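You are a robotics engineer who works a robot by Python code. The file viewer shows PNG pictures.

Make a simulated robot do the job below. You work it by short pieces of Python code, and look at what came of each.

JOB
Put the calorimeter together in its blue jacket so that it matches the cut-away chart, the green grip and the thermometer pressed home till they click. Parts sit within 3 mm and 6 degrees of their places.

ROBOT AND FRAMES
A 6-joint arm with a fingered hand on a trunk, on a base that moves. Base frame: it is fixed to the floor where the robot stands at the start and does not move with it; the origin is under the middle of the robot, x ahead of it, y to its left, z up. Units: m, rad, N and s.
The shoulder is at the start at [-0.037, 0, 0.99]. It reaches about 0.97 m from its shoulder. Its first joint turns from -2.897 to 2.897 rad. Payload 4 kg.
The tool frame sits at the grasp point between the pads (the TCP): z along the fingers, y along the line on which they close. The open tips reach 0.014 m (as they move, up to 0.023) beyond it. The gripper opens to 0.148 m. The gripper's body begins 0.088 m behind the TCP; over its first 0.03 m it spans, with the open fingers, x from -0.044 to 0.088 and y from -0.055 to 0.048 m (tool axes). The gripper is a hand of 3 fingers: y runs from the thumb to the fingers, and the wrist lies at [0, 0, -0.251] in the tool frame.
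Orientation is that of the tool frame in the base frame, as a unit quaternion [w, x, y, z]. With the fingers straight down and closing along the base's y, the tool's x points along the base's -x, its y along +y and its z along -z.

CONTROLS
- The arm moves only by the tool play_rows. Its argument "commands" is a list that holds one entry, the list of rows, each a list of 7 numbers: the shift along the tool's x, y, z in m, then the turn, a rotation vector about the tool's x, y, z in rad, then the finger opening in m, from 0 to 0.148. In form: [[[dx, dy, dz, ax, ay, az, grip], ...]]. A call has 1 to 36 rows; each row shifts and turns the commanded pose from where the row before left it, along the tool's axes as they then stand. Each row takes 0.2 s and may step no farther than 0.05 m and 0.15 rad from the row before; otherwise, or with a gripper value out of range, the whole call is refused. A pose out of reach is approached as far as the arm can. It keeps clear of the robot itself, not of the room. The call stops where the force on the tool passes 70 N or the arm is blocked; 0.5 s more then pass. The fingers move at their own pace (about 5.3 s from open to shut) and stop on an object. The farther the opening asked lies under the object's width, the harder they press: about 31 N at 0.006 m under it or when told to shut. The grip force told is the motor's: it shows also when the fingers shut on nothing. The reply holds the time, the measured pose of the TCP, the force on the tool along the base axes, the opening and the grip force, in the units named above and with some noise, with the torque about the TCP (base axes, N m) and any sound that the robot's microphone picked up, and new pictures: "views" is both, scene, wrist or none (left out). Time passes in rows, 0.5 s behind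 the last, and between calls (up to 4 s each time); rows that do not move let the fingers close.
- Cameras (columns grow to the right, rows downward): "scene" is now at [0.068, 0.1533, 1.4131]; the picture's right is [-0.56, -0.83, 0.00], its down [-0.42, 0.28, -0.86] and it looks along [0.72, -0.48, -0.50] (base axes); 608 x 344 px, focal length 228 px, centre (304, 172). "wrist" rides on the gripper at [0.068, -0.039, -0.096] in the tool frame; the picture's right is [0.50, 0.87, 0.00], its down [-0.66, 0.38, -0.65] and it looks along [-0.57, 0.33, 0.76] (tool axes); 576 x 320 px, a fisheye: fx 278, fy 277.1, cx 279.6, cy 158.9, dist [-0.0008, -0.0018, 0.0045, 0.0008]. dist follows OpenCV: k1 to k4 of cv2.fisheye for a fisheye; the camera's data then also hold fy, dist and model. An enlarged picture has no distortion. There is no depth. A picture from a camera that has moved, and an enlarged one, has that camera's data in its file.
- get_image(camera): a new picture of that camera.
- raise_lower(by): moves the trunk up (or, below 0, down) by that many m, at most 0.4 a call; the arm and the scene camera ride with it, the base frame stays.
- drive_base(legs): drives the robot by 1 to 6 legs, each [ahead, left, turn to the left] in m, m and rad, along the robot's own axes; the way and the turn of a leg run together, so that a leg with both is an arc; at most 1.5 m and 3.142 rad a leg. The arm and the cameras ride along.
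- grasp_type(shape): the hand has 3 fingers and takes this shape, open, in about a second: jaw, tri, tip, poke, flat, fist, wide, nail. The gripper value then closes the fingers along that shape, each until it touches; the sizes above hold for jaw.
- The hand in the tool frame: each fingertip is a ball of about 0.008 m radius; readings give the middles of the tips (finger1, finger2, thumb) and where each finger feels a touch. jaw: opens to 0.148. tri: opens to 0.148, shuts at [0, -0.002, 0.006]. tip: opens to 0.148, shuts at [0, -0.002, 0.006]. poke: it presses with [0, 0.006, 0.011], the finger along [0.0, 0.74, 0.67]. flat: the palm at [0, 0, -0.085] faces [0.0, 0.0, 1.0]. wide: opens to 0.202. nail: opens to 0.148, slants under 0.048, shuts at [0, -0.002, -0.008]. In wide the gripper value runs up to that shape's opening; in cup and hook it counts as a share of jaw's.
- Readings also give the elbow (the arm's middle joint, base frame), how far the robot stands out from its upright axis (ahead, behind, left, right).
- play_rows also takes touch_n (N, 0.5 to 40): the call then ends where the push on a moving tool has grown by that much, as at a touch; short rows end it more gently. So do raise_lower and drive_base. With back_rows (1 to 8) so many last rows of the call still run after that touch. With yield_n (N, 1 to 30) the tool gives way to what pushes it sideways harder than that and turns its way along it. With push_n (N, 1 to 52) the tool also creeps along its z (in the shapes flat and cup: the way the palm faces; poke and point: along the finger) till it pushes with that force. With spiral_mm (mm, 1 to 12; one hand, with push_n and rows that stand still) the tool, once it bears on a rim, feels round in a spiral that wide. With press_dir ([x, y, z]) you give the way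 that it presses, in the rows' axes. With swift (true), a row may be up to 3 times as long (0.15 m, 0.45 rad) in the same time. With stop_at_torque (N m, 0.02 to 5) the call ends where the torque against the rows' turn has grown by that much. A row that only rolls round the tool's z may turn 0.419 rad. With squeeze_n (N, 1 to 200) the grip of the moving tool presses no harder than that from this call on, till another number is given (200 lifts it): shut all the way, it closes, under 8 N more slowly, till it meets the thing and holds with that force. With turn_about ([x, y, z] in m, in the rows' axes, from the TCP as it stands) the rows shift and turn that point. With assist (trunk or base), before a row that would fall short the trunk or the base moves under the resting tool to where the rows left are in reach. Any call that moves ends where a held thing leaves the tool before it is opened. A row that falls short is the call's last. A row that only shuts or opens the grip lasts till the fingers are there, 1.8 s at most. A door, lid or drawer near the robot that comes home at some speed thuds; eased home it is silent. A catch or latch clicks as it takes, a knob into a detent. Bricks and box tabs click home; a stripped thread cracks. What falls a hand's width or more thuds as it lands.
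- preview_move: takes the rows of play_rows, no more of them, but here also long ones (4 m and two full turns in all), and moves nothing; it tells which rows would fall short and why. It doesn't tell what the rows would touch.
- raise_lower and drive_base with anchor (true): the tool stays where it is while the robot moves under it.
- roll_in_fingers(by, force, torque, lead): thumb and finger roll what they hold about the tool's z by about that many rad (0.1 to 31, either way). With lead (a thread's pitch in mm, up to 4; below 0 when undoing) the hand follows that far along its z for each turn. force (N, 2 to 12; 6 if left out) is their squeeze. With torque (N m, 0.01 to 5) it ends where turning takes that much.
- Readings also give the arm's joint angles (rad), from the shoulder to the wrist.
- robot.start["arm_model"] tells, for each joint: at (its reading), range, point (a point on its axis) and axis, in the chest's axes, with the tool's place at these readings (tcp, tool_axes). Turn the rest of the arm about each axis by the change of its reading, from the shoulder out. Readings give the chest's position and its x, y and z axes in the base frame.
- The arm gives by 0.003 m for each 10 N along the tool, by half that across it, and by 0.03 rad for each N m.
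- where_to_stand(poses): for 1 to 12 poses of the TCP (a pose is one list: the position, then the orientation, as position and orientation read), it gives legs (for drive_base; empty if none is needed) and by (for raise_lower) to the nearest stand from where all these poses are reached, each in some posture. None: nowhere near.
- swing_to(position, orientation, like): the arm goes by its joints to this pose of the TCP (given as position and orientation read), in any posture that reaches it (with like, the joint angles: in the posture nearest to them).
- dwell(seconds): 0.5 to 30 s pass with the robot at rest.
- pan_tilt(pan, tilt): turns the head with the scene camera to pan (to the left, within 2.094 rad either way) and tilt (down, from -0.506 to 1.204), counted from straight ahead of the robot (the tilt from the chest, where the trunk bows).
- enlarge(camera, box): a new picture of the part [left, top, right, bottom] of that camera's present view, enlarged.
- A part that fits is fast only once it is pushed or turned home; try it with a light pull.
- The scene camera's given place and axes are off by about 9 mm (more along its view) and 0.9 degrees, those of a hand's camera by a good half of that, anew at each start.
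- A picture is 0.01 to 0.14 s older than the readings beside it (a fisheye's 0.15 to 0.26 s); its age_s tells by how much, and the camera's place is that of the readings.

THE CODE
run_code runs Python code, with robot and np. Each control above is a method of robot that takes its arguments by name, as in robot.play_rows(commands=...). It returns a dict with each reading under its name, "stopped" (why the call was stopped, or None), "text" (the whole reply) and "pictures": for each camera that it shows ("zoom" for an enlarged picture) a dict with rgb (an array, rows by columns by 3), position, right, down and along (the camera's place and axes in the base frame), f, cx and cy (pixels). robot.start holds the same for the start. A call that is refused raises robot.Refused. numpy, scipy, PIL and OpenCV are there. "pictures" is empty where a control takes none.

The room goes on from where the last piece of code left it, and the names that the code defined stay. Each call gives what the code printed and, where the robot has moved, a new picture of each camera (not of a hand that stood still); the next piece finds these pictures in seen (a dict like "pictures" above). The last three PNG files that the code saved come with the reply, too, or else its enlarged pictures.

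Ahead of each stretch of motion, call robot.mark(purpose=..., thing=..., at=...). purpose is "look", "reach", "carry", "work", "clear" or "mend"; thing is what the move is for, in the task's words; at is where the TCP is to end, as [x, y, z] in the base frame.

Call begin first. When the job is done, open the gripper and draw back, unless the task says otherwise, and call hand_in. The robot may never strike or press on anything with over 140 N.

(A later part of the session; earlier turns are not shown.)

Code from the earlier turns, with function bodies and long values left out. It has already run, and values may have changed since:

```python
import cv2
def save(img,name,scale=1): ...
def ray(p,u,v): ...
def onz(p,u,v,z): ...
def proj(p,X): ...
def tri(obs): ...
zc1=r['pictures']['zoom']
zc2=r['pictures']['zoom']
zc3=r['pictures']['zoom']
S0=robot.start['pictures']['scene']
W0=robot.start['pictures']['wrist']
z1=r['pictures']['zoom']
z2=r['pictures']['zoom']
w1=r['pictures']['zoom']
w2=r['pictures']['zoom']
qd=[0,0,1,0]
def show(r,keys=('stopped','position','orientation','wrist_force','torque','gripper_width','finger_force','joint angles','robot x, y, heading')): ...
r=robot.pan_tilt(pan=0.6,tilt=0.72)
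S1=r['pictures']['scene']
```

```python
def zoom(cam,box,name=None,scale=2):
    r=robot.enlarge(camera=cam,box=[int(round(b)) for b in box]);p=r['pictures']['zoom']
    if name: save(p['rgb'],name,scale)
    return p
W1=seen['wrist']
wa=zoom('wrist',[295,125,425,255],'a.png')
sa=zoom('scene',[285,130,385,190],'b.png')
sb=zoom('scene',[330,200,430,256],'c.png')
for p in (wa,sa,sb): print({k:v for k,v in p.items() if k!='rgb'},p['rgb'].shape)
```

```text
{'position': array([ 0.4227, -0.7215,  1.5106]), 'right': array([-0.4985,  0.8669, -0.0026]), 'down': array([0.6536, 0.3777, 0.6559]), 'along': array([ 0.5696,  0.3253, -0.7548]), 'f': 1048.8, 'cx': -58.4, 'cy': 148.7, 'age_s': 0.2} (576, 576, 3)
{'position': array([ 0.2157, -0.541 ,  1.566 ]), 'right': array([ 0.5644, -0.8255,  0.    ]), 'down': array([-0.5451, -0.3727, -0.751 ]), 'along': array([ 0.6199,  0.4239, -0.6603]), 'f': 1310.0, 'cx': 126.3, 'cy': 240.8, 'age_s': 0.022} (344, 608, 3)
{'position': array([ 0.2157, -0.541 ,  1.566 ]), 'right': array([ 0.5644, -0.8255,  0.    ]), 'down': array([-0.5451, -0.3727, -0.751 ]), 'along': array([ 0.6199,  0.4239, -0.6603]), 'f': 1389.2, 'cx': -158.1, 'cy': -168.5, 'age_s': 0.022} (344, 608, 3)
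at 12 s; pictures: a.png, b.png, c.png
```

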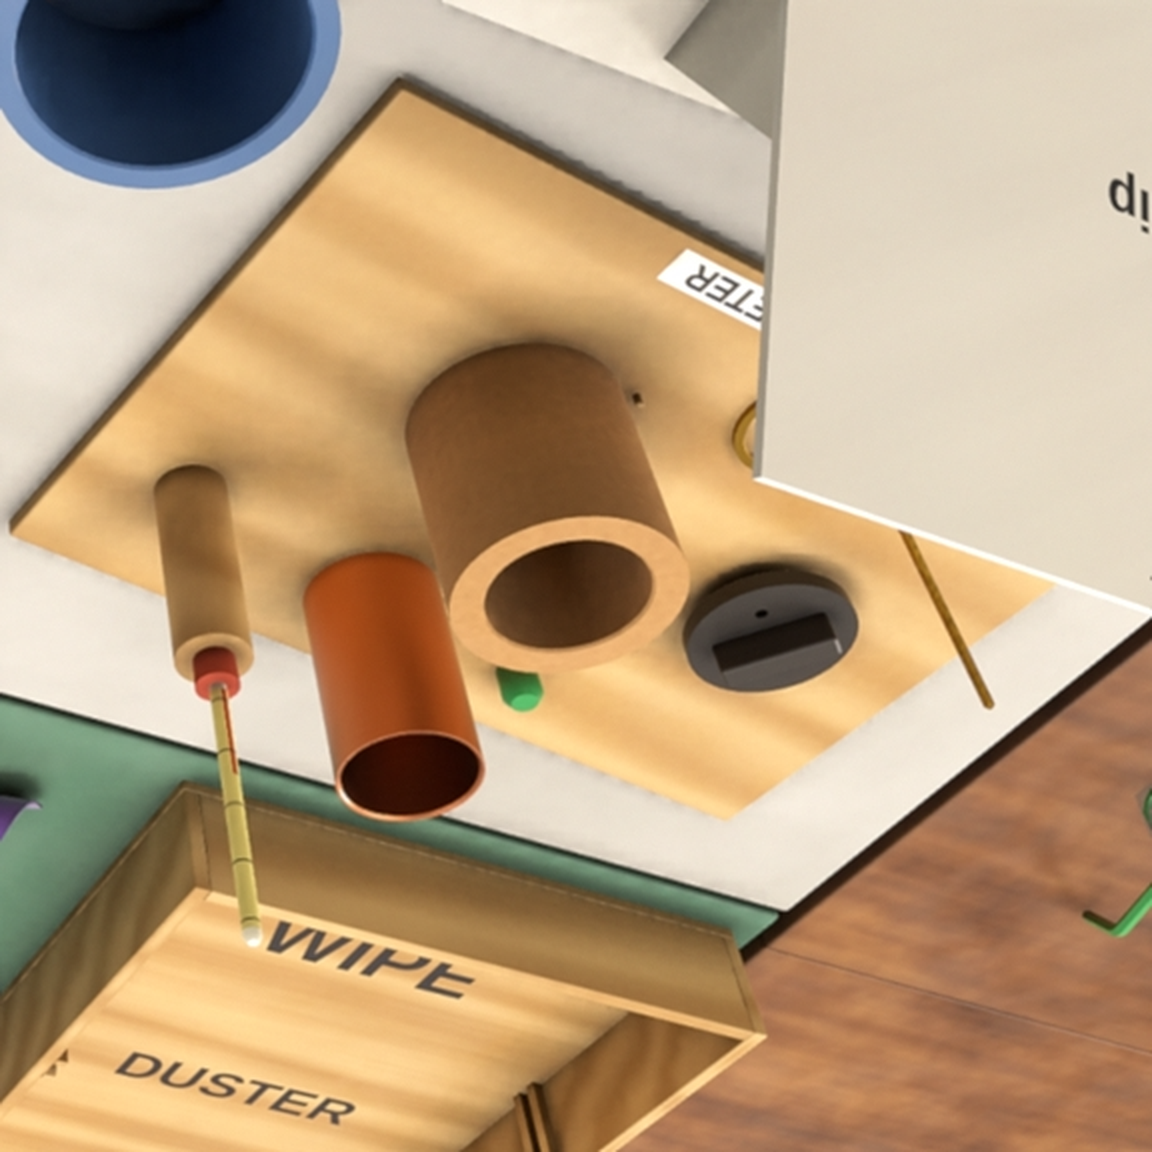

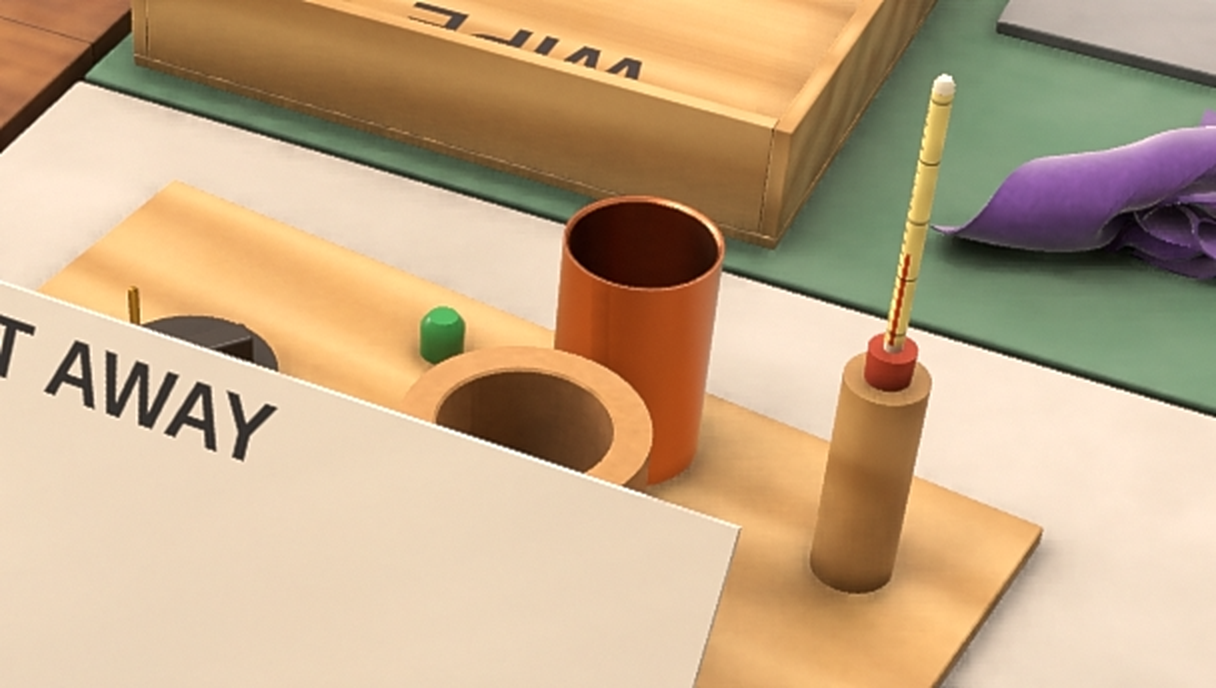

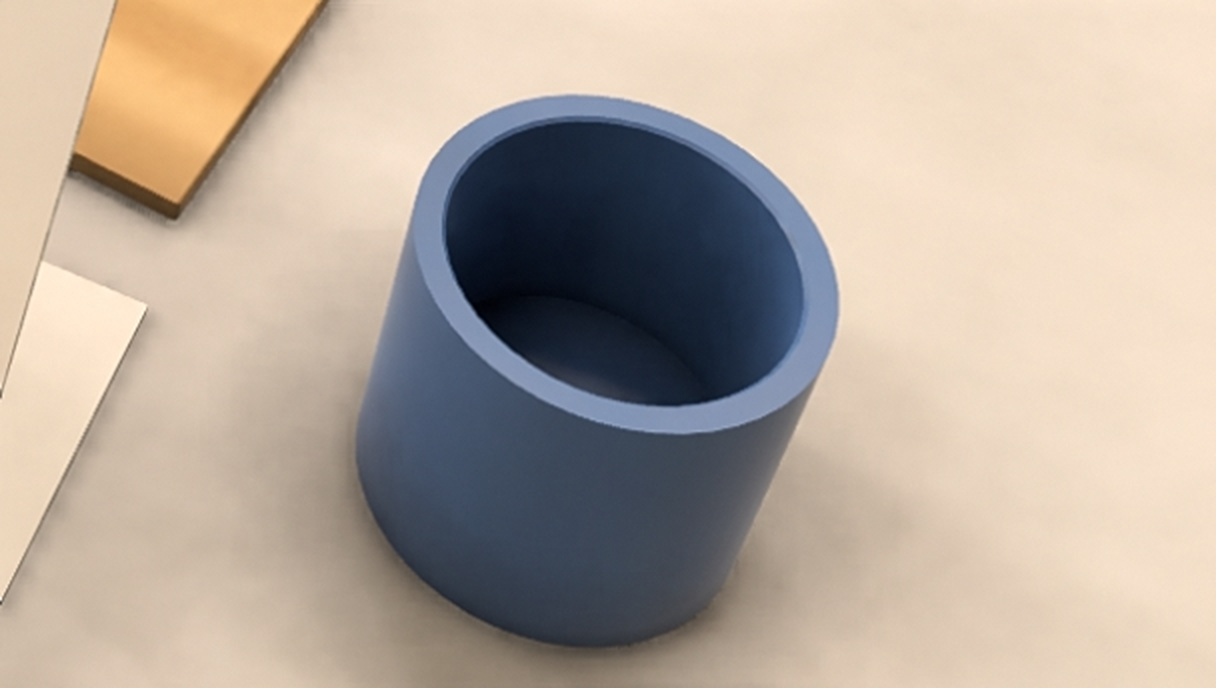

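```python
def T(*obs):
    X,res=tri([(p,u/2,v/2) for p,u,v in obs]);return X.round(4),res
print('thermo top',T((wa,252,938),(sa,945,82),(z2,464,215),(w1,139,658)))
print('thermo top',T((wa,252,938),(sa,945,82)))
print('thermo top w',T((wa,252,938),(w1,139,658)))
print('thermo top s',T((sa,945,82),(z2,464,215)))
print('can top',T((wa,410,776),(sa,645,243)))
print('liner top',T((wa,570,594),(sa,526,425)))
print('grip top',T((wa,522,699),(sa,443,315)))
print('rod top',T((wa,989,705),(sa,133,289)))
print('board c1',T((wa,10,533),(sa,1042,527)))
print('board c2',T((wa,403,88),(sb,179,205)))
print('board c3',T((wa,729,821),(sa,173,180),(z2,138,466)))
print('board c3 s',T((sa,173,180),(z2,138,466)))
print('chart TR',T((wa,757,479),(sa,740,527),(z2,700,229)))
print('chart TR s',T((sa,740,527),(z2,700,229)))
wb=zoom('wrist',[365,170,420,220],'a.png')
wc=zoom('wrist',[280,80,350,150],'b.png')
sc=zoom('scene',[200,155,330,255],'c.png')
```

```text
thermo top (array([ 0.8951, -0.321 ,  1.1215]), [array([-13.8, -10.4]), array([-18.9,   7.6]), array([-6., -2.]), array([-8.3,  0.9])])
thermo top (array([ 0.8573, -0.3432,  1.1559]), [array([-0.1, -1.1]), array([ 0. , -1.2])])
thermo top w (array([ 0.8972, -0.308 ,  1.1187]), [array([-0.3, -7.1]), array([-0.7,  1.6])])
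thermo top s (array([ 0.8967, -0.332 ,  1.1217]), [array([-1.1, 11.7]), array([-1.7, -3.2])])
can top (array([ 0.8638, -0.2537,  1.0588]), [array([-0.1, -1.7]), array([ 0. , -1.9])])
liner top (array([ 0.7659, -0.2654,  1.0536]), [array([-0.1, -0.9]), array([-0.1, -1. ])])
grip top (array([ 0.8698, -0.1765,  0.9909]), [array([-0.1, -0.8]), array([-0.1, -1. ])])
rod top (array([ 0.7053, -0.1636,  1.0999]), [array([-0.2, -1.2]), array([-0.1, -1.3])])
board c1 (array([ 0.9035, -0.392 ,  0.9743]), [array([-0.1, -1.7]), array([-0.1, -2. ])])
board c2 (array([ 0.6753, -0.3879,  0.9639]), [array([-0.2, -1.8]), array([-0.3, -2.2])])
board c3 (array([0.9447, 0.0173, 0.9255]), [array([-14.1,  -8.6]), array([-18.4,   4.2]), array([-1.2, -6.6])])
board c3 s (array([0.9694, 0.017 , 0.9056]), [array([-0.7,  9.6]), array([-2.4, -3.5])])
chart TR (array([ 0.6189, -0.3876,  1.1766]), [array([ -9.5, -12.5]), array([-12.6,  12.7]), array([-2.9, -6.7])])
chart TR s (array([ 0.6224, -0.3914,  1.1715]), [array([-2.5, 20.1]), array([-3. , -4.6])])
at 12 s; pictures: a.png, b.png, c.png
```

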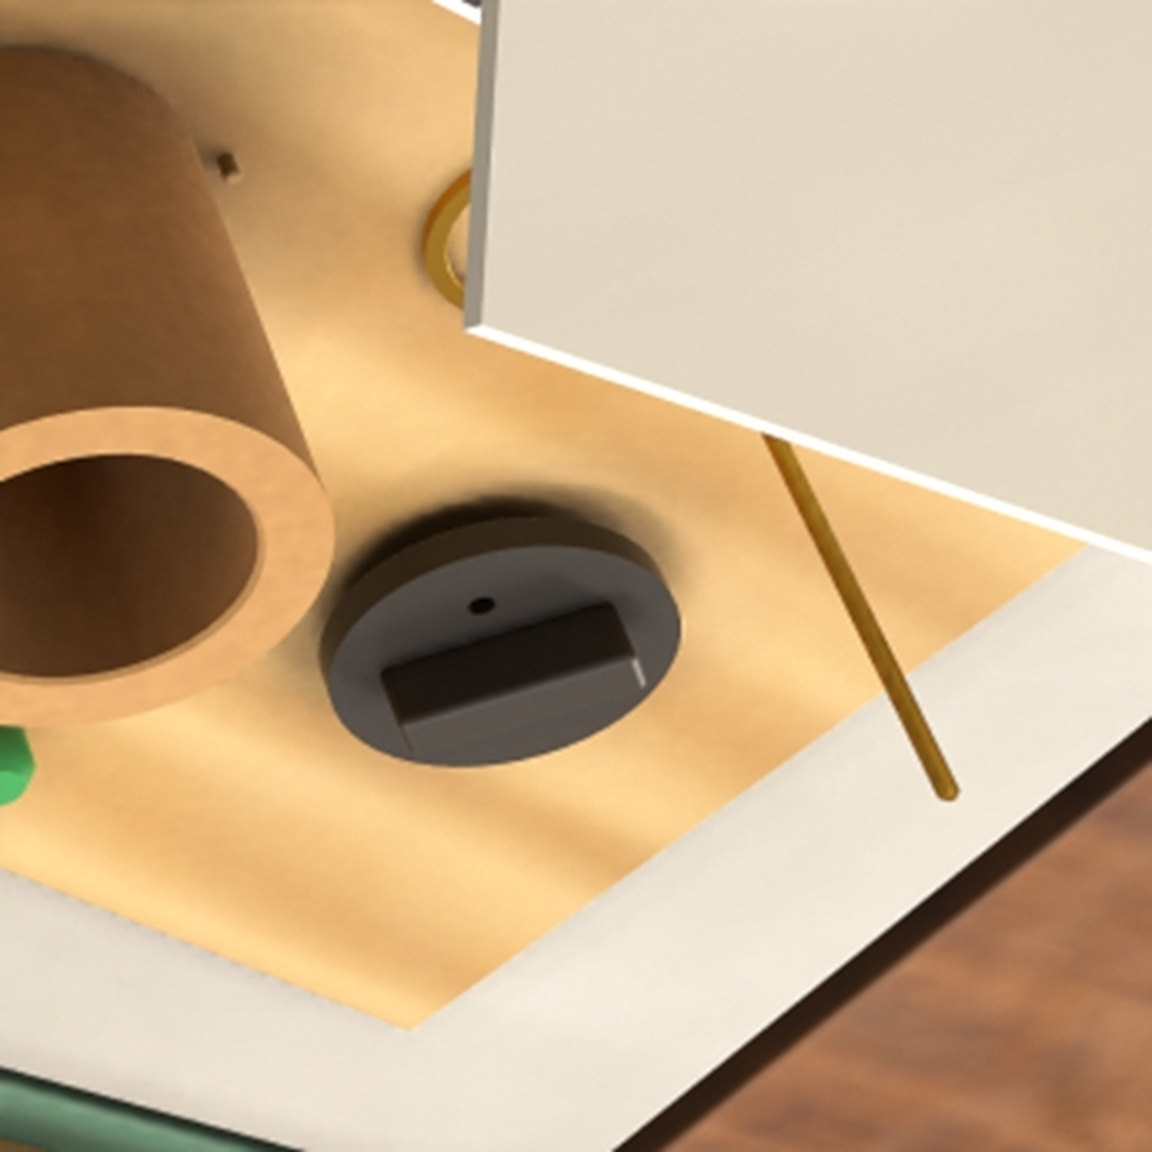

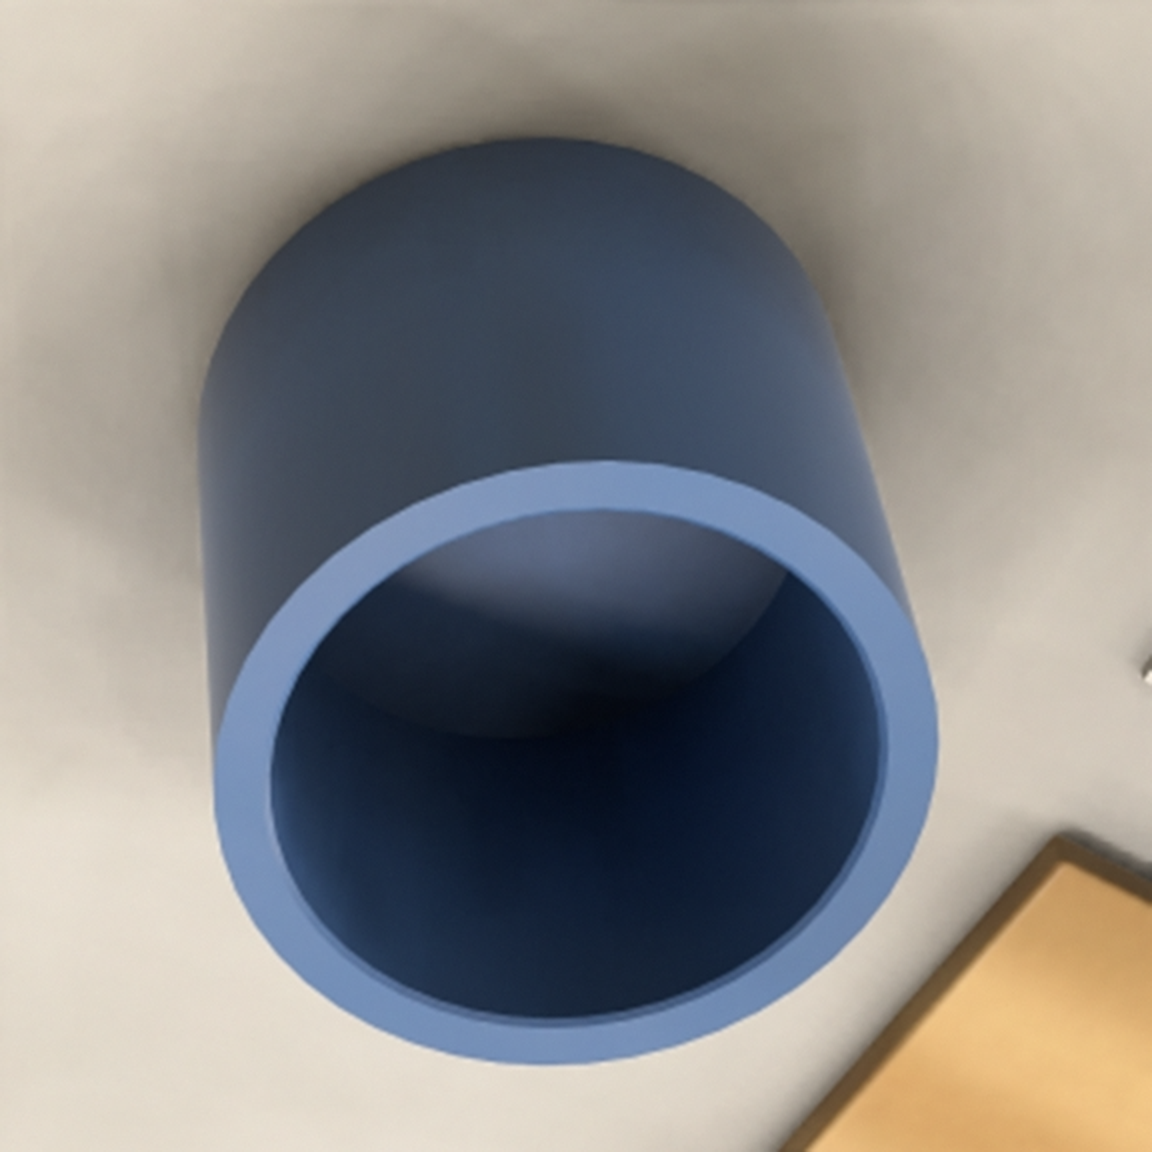

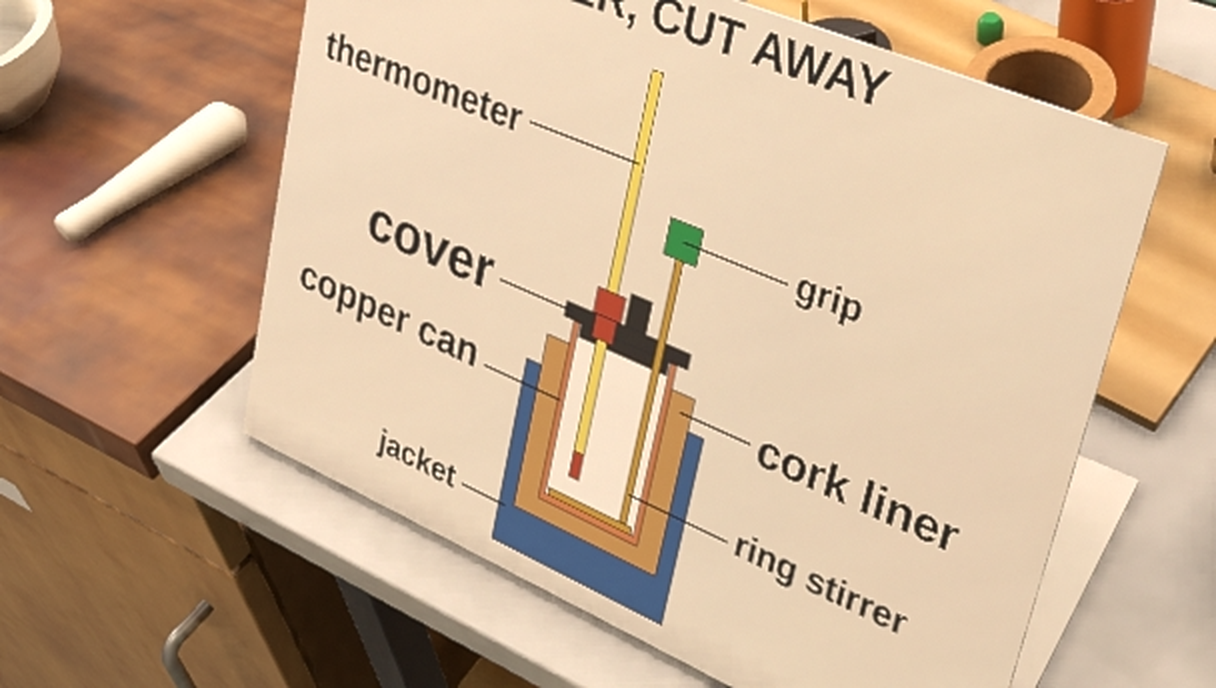

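```python
sd=zoom('scene',[140,120,400,280],'a.png')
wd=zoom('wrist',[330,30,470,210],'b.png')
se=zoom('scene',[235,185,295,248],'c.png')
```

```text
at 12 s; pictures: a.png, b.png, c.png
```

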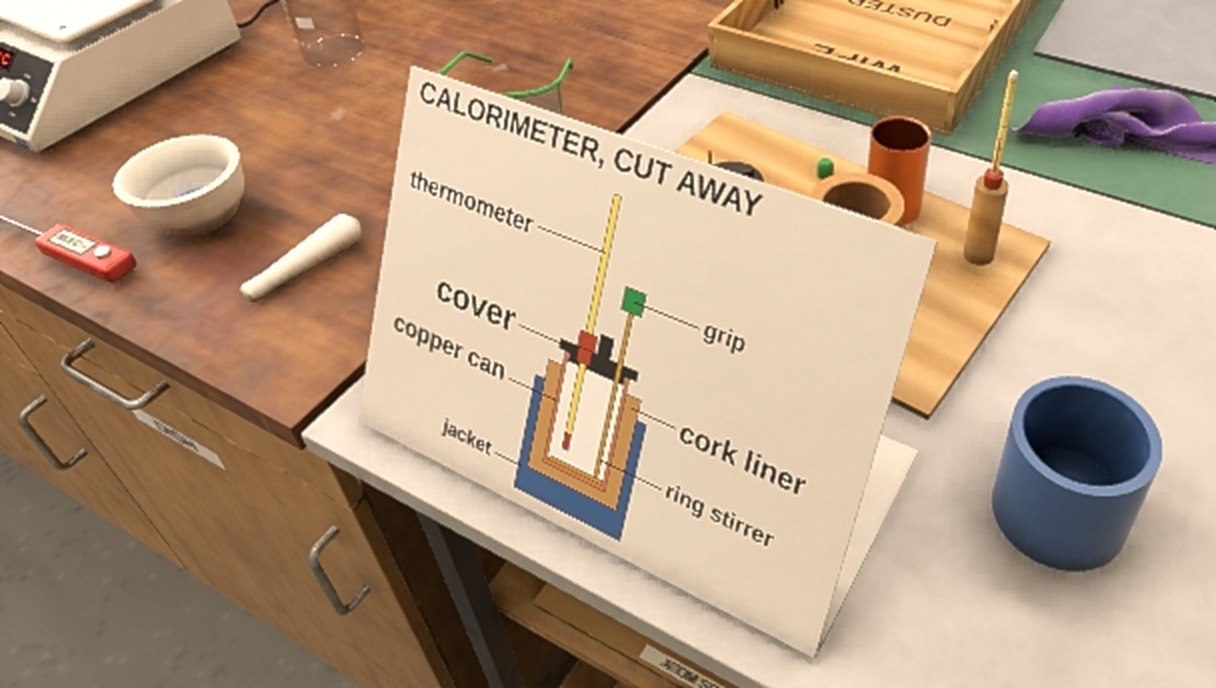

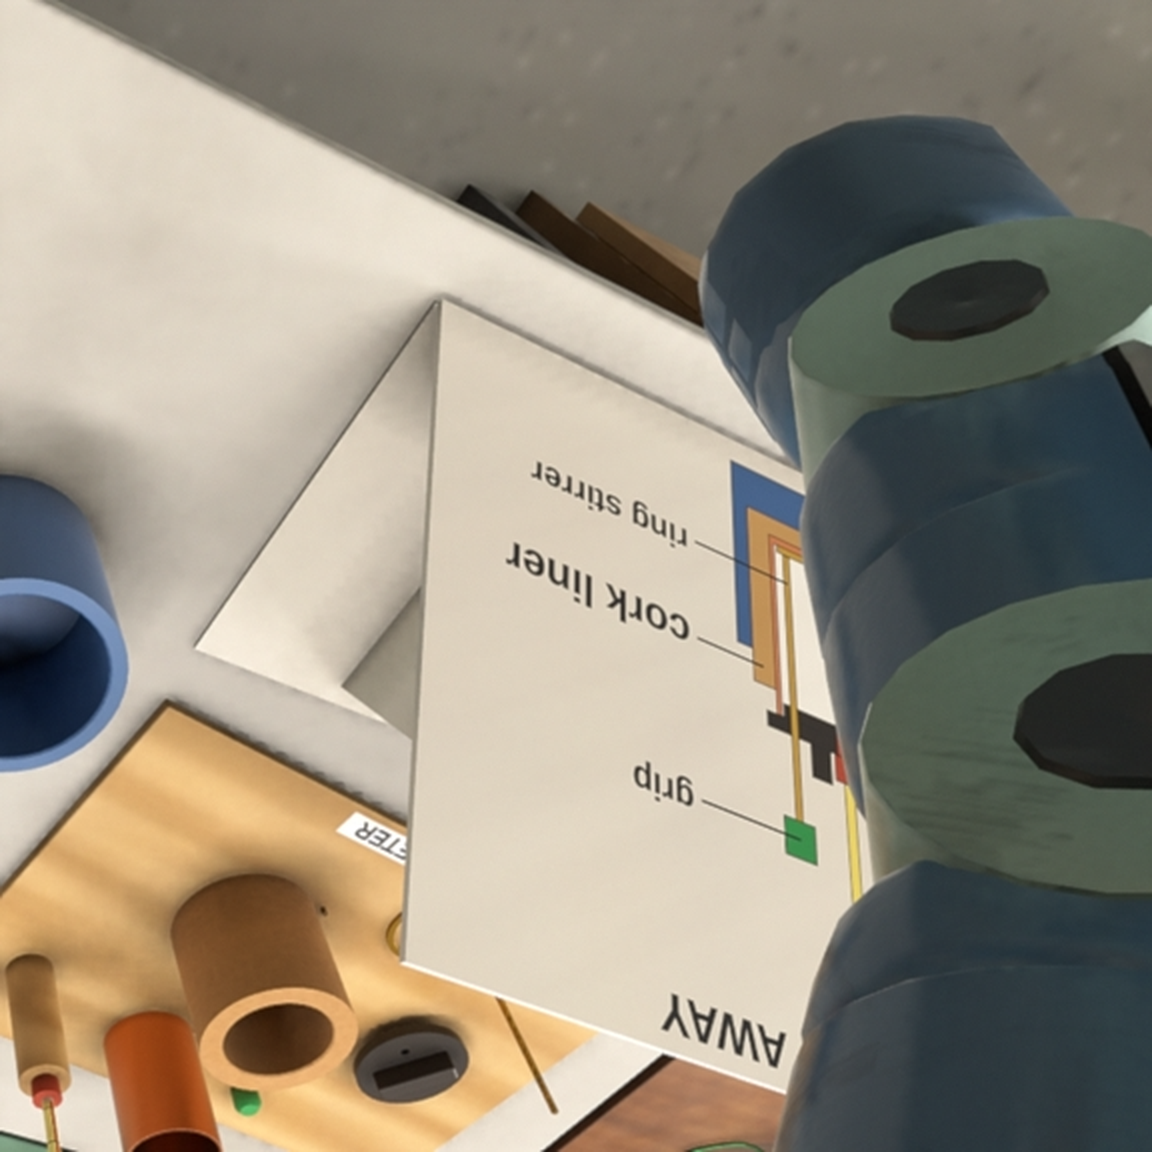

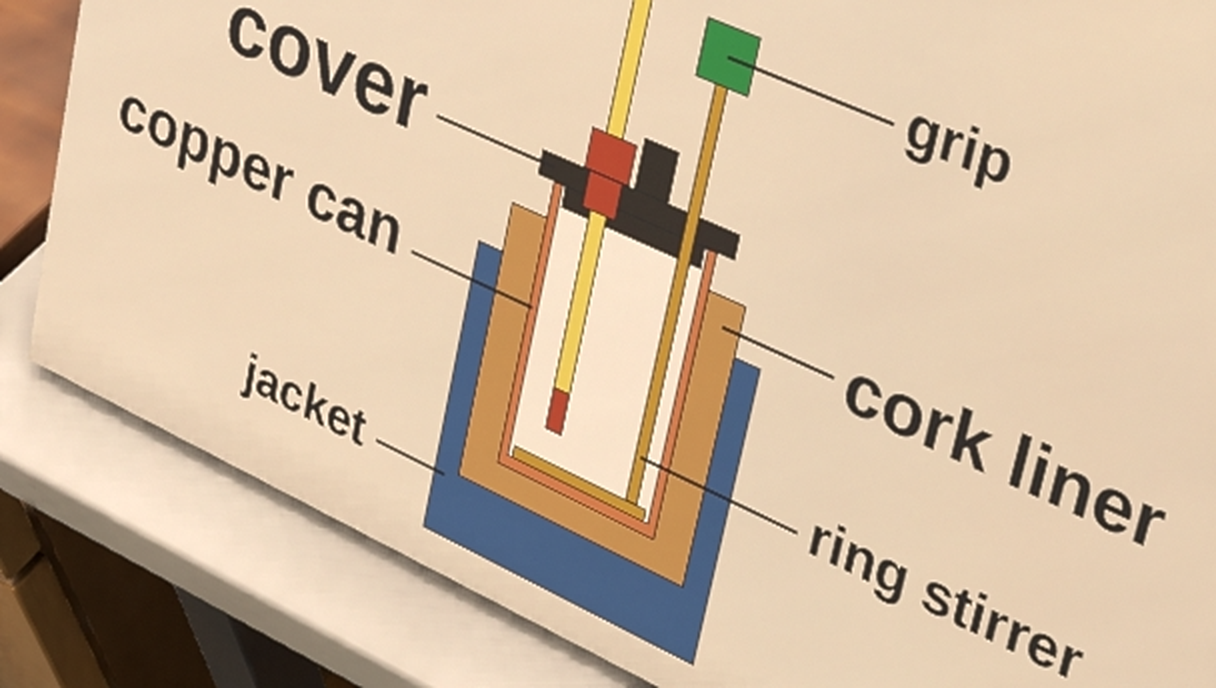

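```python
from scipy.optimize import least_squares
from scipy.spatial.transform import Rotation as Rot
for p in (z1,z2,zc1,zc2,S0): p['cam']='s';p['st']=0
for p in (zc3,w1,w2,W0): p['cam']='w';p['st']=0
for p in (sa,sb,sc,sd,se,S1): p['cam']='s';p['st']=1
for p in (wa,wb,wc,wd,W1): p['cam']='w';p['st']=1
OBS={
'jBL':[(zc1,583,642),(zc3,722,800),(se,424,526)],
'jBR':[(zc1,846,470),(zc3,547,729),(se,693,664),(wd,730,460)],
'jTR':[(zc1,738,147),(se,761,369),(wd,737,640),(zc3,447,836)],
'gTR':[(zc2,627,253),(se,761,38),(wd,785,852),(zc3,380,982)],
'gTL':[(zc2,577,273),(se,708,17),(wd,817,865),(zc3,420,995)],
'thTop':[(zc2,436,74),(zc3,392,1111),(sc,657,71)],
'cBR':[(zc1,1208,282),(zc3,228,574),(sd,815,657),(wd,441,299)],
'cBL':[(z1,627,207),(zc3,971,889),(se,31,359),(w2,447,585)],
'cTR':[(z2,700,229),(sa,739,528),(wa,760,478)],
'cTL':[(z2,208,380),(sd,412,67),(w1,401,647)],
'thermo':[(wa,252,938),(sa,945,82),(z2,464,216),(w1,139,658)],
'b1':[(wa,10,533),(sa,1042,527)],
'b2':[(wa,403,88),(sb,179,205),(wc,1065,860)],
'b3':[(wa,729,821),(sa,173,180),(z2,138,466),(wb,411,1030)],
'b4':[(z2,224,607),(w2,341,967)],
'bench':[(z1,527,423),(w2,562,563),(sc,138,446)],
'rod':[(wa,989,705),(sa,133,289),(wb,948,795)],
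'foot':[(sb,147,305),(wd,196,649)],
'grip':[(wa,522,699),(sa,443,315)],
}
CAL={'s':np.zeros(6),'w':np.zeros(6)}
ST={}
def fix(p,cal=None,st=None):
    cal=CAL if cal is None else cal; st=ST if st is None else st
    c=cal[p['cam']]
    R=np.array([p['right'],p['down'],p['along']]).T
    U,_,Vt=np.linalg.svd(R);R=U@Vt
    pos=np.array(p['position'])+R@c[:3]
    R=R@Rot.from_rotvec(c[3:6]).as_matrix()
    if p.get('st') in st:
        s=st[p['st']];Rz=Rot.from_rotvec([0,0,s[2]]).as_matrix()
        pos=pos+[s[0],s[1],0];R=Rz@R
    q=dict(p);q['position']=pos;q['right'],q['down'],q['along']=R.T
    return q
names=list(OBS)
X0=np.array([tri([(p,u/2,v/2) for p,u,v in OBS[n]])[0] for n in names])
def resid(x):
    cal={'s':x[:6],'w':x[6:12]};st={0:x[12:15]};X=dict(zip(names,x[15:].reshape(-1,3)))
    res=[];cache={}
    for n in names:
        for p,u,v in OBS[n]:
            if id(p) not in cache: cache[id(p)]=fix(p,cal,st)
            res+=list((proj(cache[id(p)],X[n])-[u/2,v/2])/np.hypot(0.7,p['f']*0.0007))
    res+=list(x[:3]/[0.005,0.005,0.009])+list(x[3:6]/0.009)+list(x[6:9]/[0.003,0.003,0.005])+list(x[9:12]/0.005)+list(x[12:15]/[0.003,0.003,0.002])
    for a,b in (('b1','b2'),('b2','b3'),('b3','b4'),('cBL','cBR'),('cTL','cTR'),('jBL','jBR')): res.append((X[a][2]-X[b][2])/0.0007)
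    return np.array(res)
sol=least_squares(resid,np.r_[np.zeros(15),X0.ravel()],loss='soft_l1')
x=sol.x;print(sol.cost,x[:15].round(4));CAL={'s':x[:6],'w':x[6:12]};ST={0:x[12:15]}
cov=np.linalg.inv(sol.jac.T@sol.jac);sd_=np.sqrt(np.diag(cov));print(sd_[:15].round(4))
PT=dict(zip(names,x[15:].reshape(-1,3)))
for i,n in enumerate(names): print(n,PT[n].round(4),sd_[15+3*i:18+3*i].round(4),[np.round(proj(fix(p),PT[n])-[u/2,v/2],1).tolist() for p,u,v in OBS[n]])
# rectify chart
ex=PT['cBR']-PT['cBL'];ex/=np.linalg.norm(ex)
up=(PT['thTop']-PT['jBL']);up-=ex*(up@ex);up/=np.linalg.norm(up)
o=(PT['jBL']+PT['jBR'])/2
xs=np.arange(-0.07,0.07,0.00025);ys=np.arange(0.28,-0.01,-0.00025)
G=o+xs[None,:,None]*ex+ys[:,None,None]*up
outs=[]
for p in (se,zc1,zc2):
    uv=(proj(fix(p),G)-0.5).astype(np.float32)
    outs.append(cv2.remap(p['rgb'],uv[...,0],uv[...,1],cv2.INTER_CUBIC))
save(np.hstack(outs),'a.png')
```

```text
14.199631927362132 [-0.0021  0.0027 -0.001   0.0011 -0.0214 -0.0072  0.0005  0.0028  0.0067
  0.0043 -0.0073 -0.004   0.003   0.0022  0.0017]
[0.0017 0.0038 0.0029 0.0023 0.0042 0.0029 0.0017 0.0033 0.0035 0.002
 0.0036 0.0033 0.004  0.0032 0.0019]
jBL [ 0.4553 -0.1329  0.9155] [0.0028 0.0025 0.0051] [[0.3, -0.5], [0.7, 0.0], [0.0, 0.2]]
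jBR [ 0.4678 -0.2304  0.9155] [0.0024 0.0022 0.0051] [[0.0, -0.3], [0.4, -0.4], [0.3, -0.1], [0.2, 0.0]]
jTR [ 0.5151 -0.2243  0.9977] [0.0024 0.0024 0.0049] [[-0.3, 0.2], [-0.2, 0.2], [-0.1, 0.4], [-0.2, -0.2]]
gTR [ 0.558  -0.1966  1.0775] [0.0025 0.0026 0.0048] [[-0.3, 0.3], [0.1, 0.1], [0.0, 0.3], [-0.1, -0.1]]
gTL [ 0.5557 -0.1796  1.0781] [0.0026 0.0026 0.0048] [[0.5, -0.1], [0.4, -0.3], [0.2, 0.3], [0.3, -0.3]]
thTop [ 0.5829 -0.1541  1.1304] [0.0028 0.0028 0.0048] [[0.2, 0.1], [-0.0, 0.2], [-0.0, 0.0]]
cBR [ 0.4823 -0.3898  0.9021] [0.0019 0.002  0.0051] [[-0.2, 0.2], [-1.2, 1.1], [-1.0, 0.5], [0.1, 0.1]]
cBL [0.4308 0.0271 0.9027] [0.0034 0.003  0.0051] [[0.5, 0.2], [0.4, 0.0], [0.8, 0.4], [0.3, 0.4]]
cTR [ 0.6314 -0.372   1.1647] [0.0021 0.0025 0.0048] [[-0.3, -0.4], [-0.4, -0.0], [-0.3, -0.4]]
cTL [0.5795 0.046  1.1645] [0.0037 0.0034 0.0048] [[-0.0, -0.2], [-0.2, -0.3], [-0.2, -0.1]]
thermo [ 0.9064 -0.3068  1.1149] [0.0031 0.0038 0.0051] [[-0.0, -0.1], [-0.0, 0.1], [-0.1, -0.1], [-0.0, 0.2]]
b1 [ 0.9656 -0.356   0.9077] [0.0037 0.0041 0.0056] [[0.4, 0.3], [0.5, 0.2]]
b2 [ 0.7057 -0.3589  0.9078] [0.0026 0.003  0.0055] [[-0.2, 0.1], [-0.4, -0.3], [-0.2, -0.5]]
b3 [0.9617 0.0447 0.9078] [0.0046 0.005  0.0056] [[-0.6, -0.4], [0.1, -0.4], [-0.4, -0.9], [0.9, -0.7]]
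b4 [0.7001 0.0402 0.9078] [0.0044 0.0038 0.0056] [[-0.2, 0.1], [-0.1, -0.0]]
bench [0.3948 0.0715 0.8968] [0.0036 0.0031 0.0053] [[-0.2, 0.1], [-0.3, -0.0], [-0.1, 0.0]]
rod [ 0.7395 -0.1108  1.0526] [0.0034 0.0039 0.0053] [[0.0, 0.3], [0.0, -0.2], [-0.0, -0.6]]
foot [ 0.6726 -0.3671  0.9032] [0.0028 0.003  0.0058] [[-0.0, -0.4], [-0.1, -0.4]]
grip [ 0.9295 -0.1148  0.9225] [0.0048 0.0051 0.0062] [[0.0, 0.8], [0.0, 1.0]]
at 12 s; pictures: a.png
```

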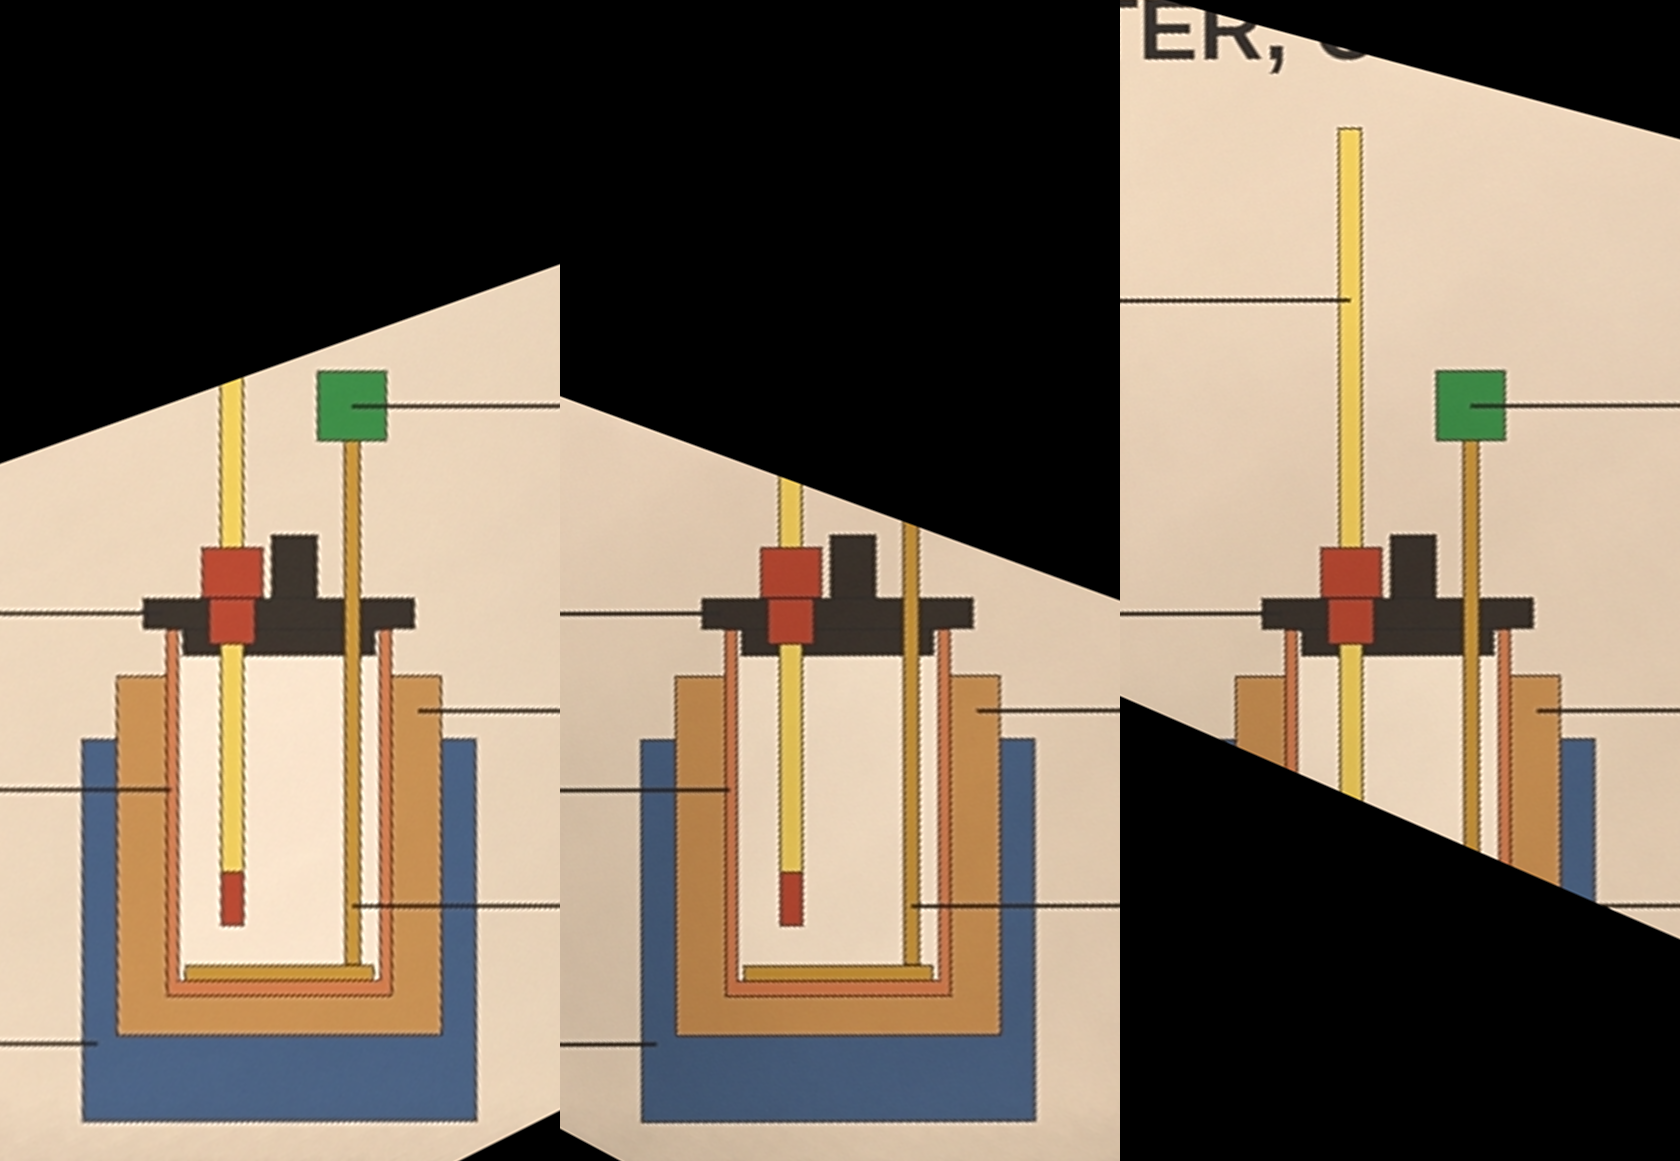

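```python
from scipy.ndimage import map_coordinates, gaussian_filter
def circ(c,r,n=90,a0=0,a1=2*np.pi):
    a=np.linspace(a0,a1,n,endpoint=False);return np.array(c)+r*np.c_[np.cos(a),np.sin(a),0*a]
def edges(p,uv,w=6,thr=6):
    img=gaussian_filter(p['rgb'].astype(float),(0.8,0.8,0))
    t=np.gradient(uv,axis=0);t/=np.linalg.norm(t,axis=1)[:,None];n=np.c_[t[:,1],-t[:,0]]
    s=np.arange(-w,w+.01,0.25);out=[]
    H,Wd=img.shape[:2]
    for q,nn in zip(uv,n):
        P=q+s[:,None]*nn
        if P[:,0].min()<1 or P[:,1].min()<1 or P[:,0].max()>Wd-1 or P[:,1].max()>H-1: continue
        v=np.stack([map_coordinates(img[...,c],[P[:,1]-.5,P[:,0]-.5],order=1) for c in range(3)],1)
        g=np.linalg.norm(gaussian_filter(np.gradient(v,axis=0),(2,0)),axis=1)*4
        i=g.argmax()
        if g[i]>thr and 0<i<len(s)-1: out.append(P[i])
    return np.array(out)
def cres(q,E,c,r):
    # pixel-ish distance of edge points to a horizontal circle
    uv=proj(q,circ(c,r,720));d=E[:,None,:]-uv[None];i=(d**2).sum(2).argmin(1)
    t=uv[(i+1)%720]-uv[i-1];t/=np.linalg.norm(t,axis=1)[:,None]
    dd=E-uv[i];return dd[:,0]*t[:,1]-dd[:,1]*t[:,0]
def fitc(views,c,r,fz=None,fr=None):
    def un(x): return np.array([x[0],x[1],x[2] if fz is None else fz]),(x[3] if fr is None else fr)
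    qs=[(fix(p),np.array(E,float)) for p,E in views]
    s=least_squares(lambda x:np.concatenate([cres(q,E,*un(x)) for q,E in qs]),np.r_[c,r],loss='soft_l1',x_scale=0.001,diff_step=None)
    c,r=un(s.x);return c,r,np.median(np.abs(s.fun))
def refine(ps,c,r,fz=None,fr=None,ws=(4,2)):
    for w in ws:
        V=[(p,edges(p,proj(fix(p),circ(c,r)),w)) for p in ps]
        c,r,e=fitc(V,c,r,fz,fr)
    return c,r,e,V
def draw(p,curves,name,scale=2,pts=()):
    im=cv2.resize(p['rgb'],None,fx=scale,fy=scale,interpolation=cv2.INTER_CUBIC).copy();q=fix(p)
    for C in curves:
        for u,v in proj(q,C)*scale:
            if abs(u)<1e4 and abs(v)<1e4: cv2.circle(im,(int(u),int(v)),1,(0,255,0),-1)
    for X in pts:
        u,v=proj(q,X)*scale;cv2.drawMarker(im,(int(u),int(v)),(255,0,255),cv2.MARKER_CROSS,14,1)
    save(im,name)
h=lambda L:np.array(L)/2
C={}
c,r_,e=fitc([(wc,h([(610,461),(939,740),(550,1066),(214,790),(330,570),(820,980)])),(sb,h([(570,95),(839,300),(680,434),(414,220)]))],[0.66,-0.49,1.0],0.05)
C['jacket']=refine([wc,sb],c,r_)
c,r_,e=fitc([(wc,h([(600,509),(888,745),(555,1027),(269,790)])),(sb,h([(580,116),(809,295),(670,406),(442,225)]))],[0.66,-0.49,1.0],0.04)
print('jin',c,r_)
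c,r_,e=fitc([(wa,h([(590,517),(690,580),(550,670),(449,612)])),(sa,h([(520,347),(652,435),(410,395),(630,480)]))],[0.81,-0.21,1.0],0.04)
C['liner']=refine([wa,sa],c,r_)
c,r_,e=fitc([(wa,h([(420,730),(486,770),(400,821),(335,782)])),(sa,h([(640,196),(725,248),(650,291),(563,238)]))],[0.9,-0.2,1.0],0.03)
C['can']=(c,r_,e)
c,r_,e=fitc([(wb,h([(550,545),(682,622),(460,767),(330,685),(400,590),(620,720)]))],[0.85,-0.03,0.92],0.035,fz=0.9225)
C['cover']=(c,r_,e)
for k,v in C.items(): print(k,v[0].round(4),round(v[1]*2000,1),round(v[2],2))
q=fix(wb)
print('hole',onz(q,481/2,605/2,0.9225),'ridge base',onz(q,382/2,672/2,0.9225),onz(q,612/2,602/2,0.9225),'ridge top',onz(q,402/2,726/2,0.939),onz(q,636/2,655/2,0.939))
print('ring',fitc([(wb,h([(468,172),(438,203),(422,245),(432,285),(460,310)]))],[0.74,-0.12,0.91],0.0245,fz=0.910,fr=0.0245))
print('peg',onz(q,226/2,155/2,0.9078))
print('holder',onz(fix(sa),851/2,565/2,0.9078), 'collar top',tri([(fix(sa),893/2,349/2),(fix(wa),218/2,686/2)]))
draw(wa,[circ(v[0],v[1]) for v in C.values()]+[circ([*C[k][0][:2],0.9078],C[k][1]) for k in ('liner','can')],'a.png')
```

```text
jin [ 0.68790346 -0.48114426  0.99797524] 0.04377836434601262
jacket [ 0.6886 -0.481   0.9969] 102.4 0.24
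liner [ 0.8088 -0.2203  1.0006] 84.9 0.22
can [ 0.9193 -0.2036  1.0025] 58.4 0.11
cover [ 0.8442 -0.0506  0.9225] 70.3 0.14
hole [ 0.83427114 -0.06740083  0.9225    ] ridge base [ 0.86012684 -0.0695821   0.9225    ] [ 0.820059   -0.04511986  0.9225    ] ridge top [ 0.85844567 -0.07211751  0.939     ] [ 0.81821681 -0.04786185  0.939     ]
ring (array([ 0.75581113, -0.12219799,  0.91      ]), 0.0245, np.float64(0.9349673090177559))
peg [ 0.77397223 -0.18781535  0.9078    ]
holder [ 0.90613569 -0.30681802  0.9078    ] collar top (array([ 0.90569112, -0.30694543,  1.0090817 ]), [array([ 0. , -0.3]), array([-0. , -0.3])])
at 12 s; pictures: a.png
```

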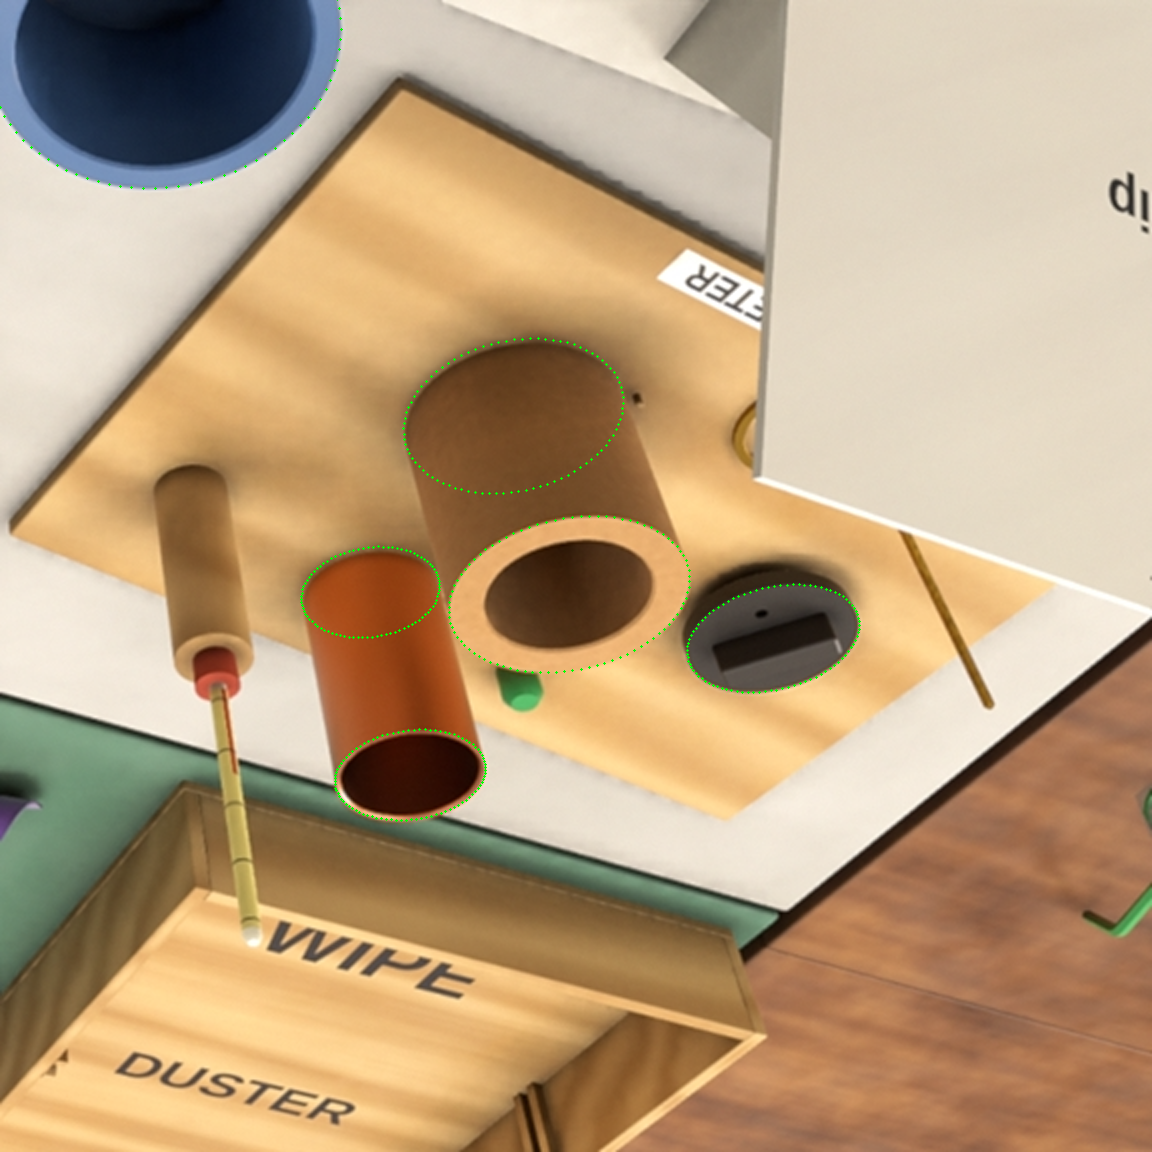

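```python
for nm,P in dict(grip=[[0.9295,-0.1148,0.925]],can=[[0.919,-0.204,0.995],[0.919,-0.204,1.05]],cover=[[0.844,-0.05,0.925]],th=[[0.906,-0.307,1.08],[0.906,-0.307,1.18]],liner=[[0.809,-0.22,0.99]],far=[[0.96,-0.3,0.925]],far2=[[1.0,-0.5,0.925]],far3=[[1.0,-0.8,0.925]],far4=[[1.05,-0.8,0.925]]).items():
    r=robot.where_to_stand(poses=[p+qd for p in P]);print(nm,r['text'].replace('\n',' '))
we=zoom('wrist',[0,0,576,200],'a.png');we['cam']='w';we['st']=1
sf=zoom('scene',[190,200,420,344],'b.png');sf['cam']='s';sf['st']=1
print('edge',onz(fix(sd),303/2,437/2,0.9),onz(fix(sd),750/2,687/2,0.9),onz(fix(z2),1163/2,361/2,0.9))
```

```text
grip legs: None by: None
can legs: None by: None
cover legs: [[0.075, 0.525, 0.0]] by: 0.0
th legs: None by: None
liner legs: [[0.075, 0.525, 0.0]] by: 0.0
far legs: None by: None
far2 legs: None by: None
far3 legs: [[0.6, -0.525, 0.0]] by: 0.0
far4 legs: [[0.675, -0.525, 0.0]] by: 0.0
edge [0.39410405 0.05462746 0.9       ] [ 0.44241983 -0.36569679  0.9       ] [ 0.53775301 -1.06678215  0.9       ]
at 12 s; pictures: scene, wrist, a.png, b.png
```

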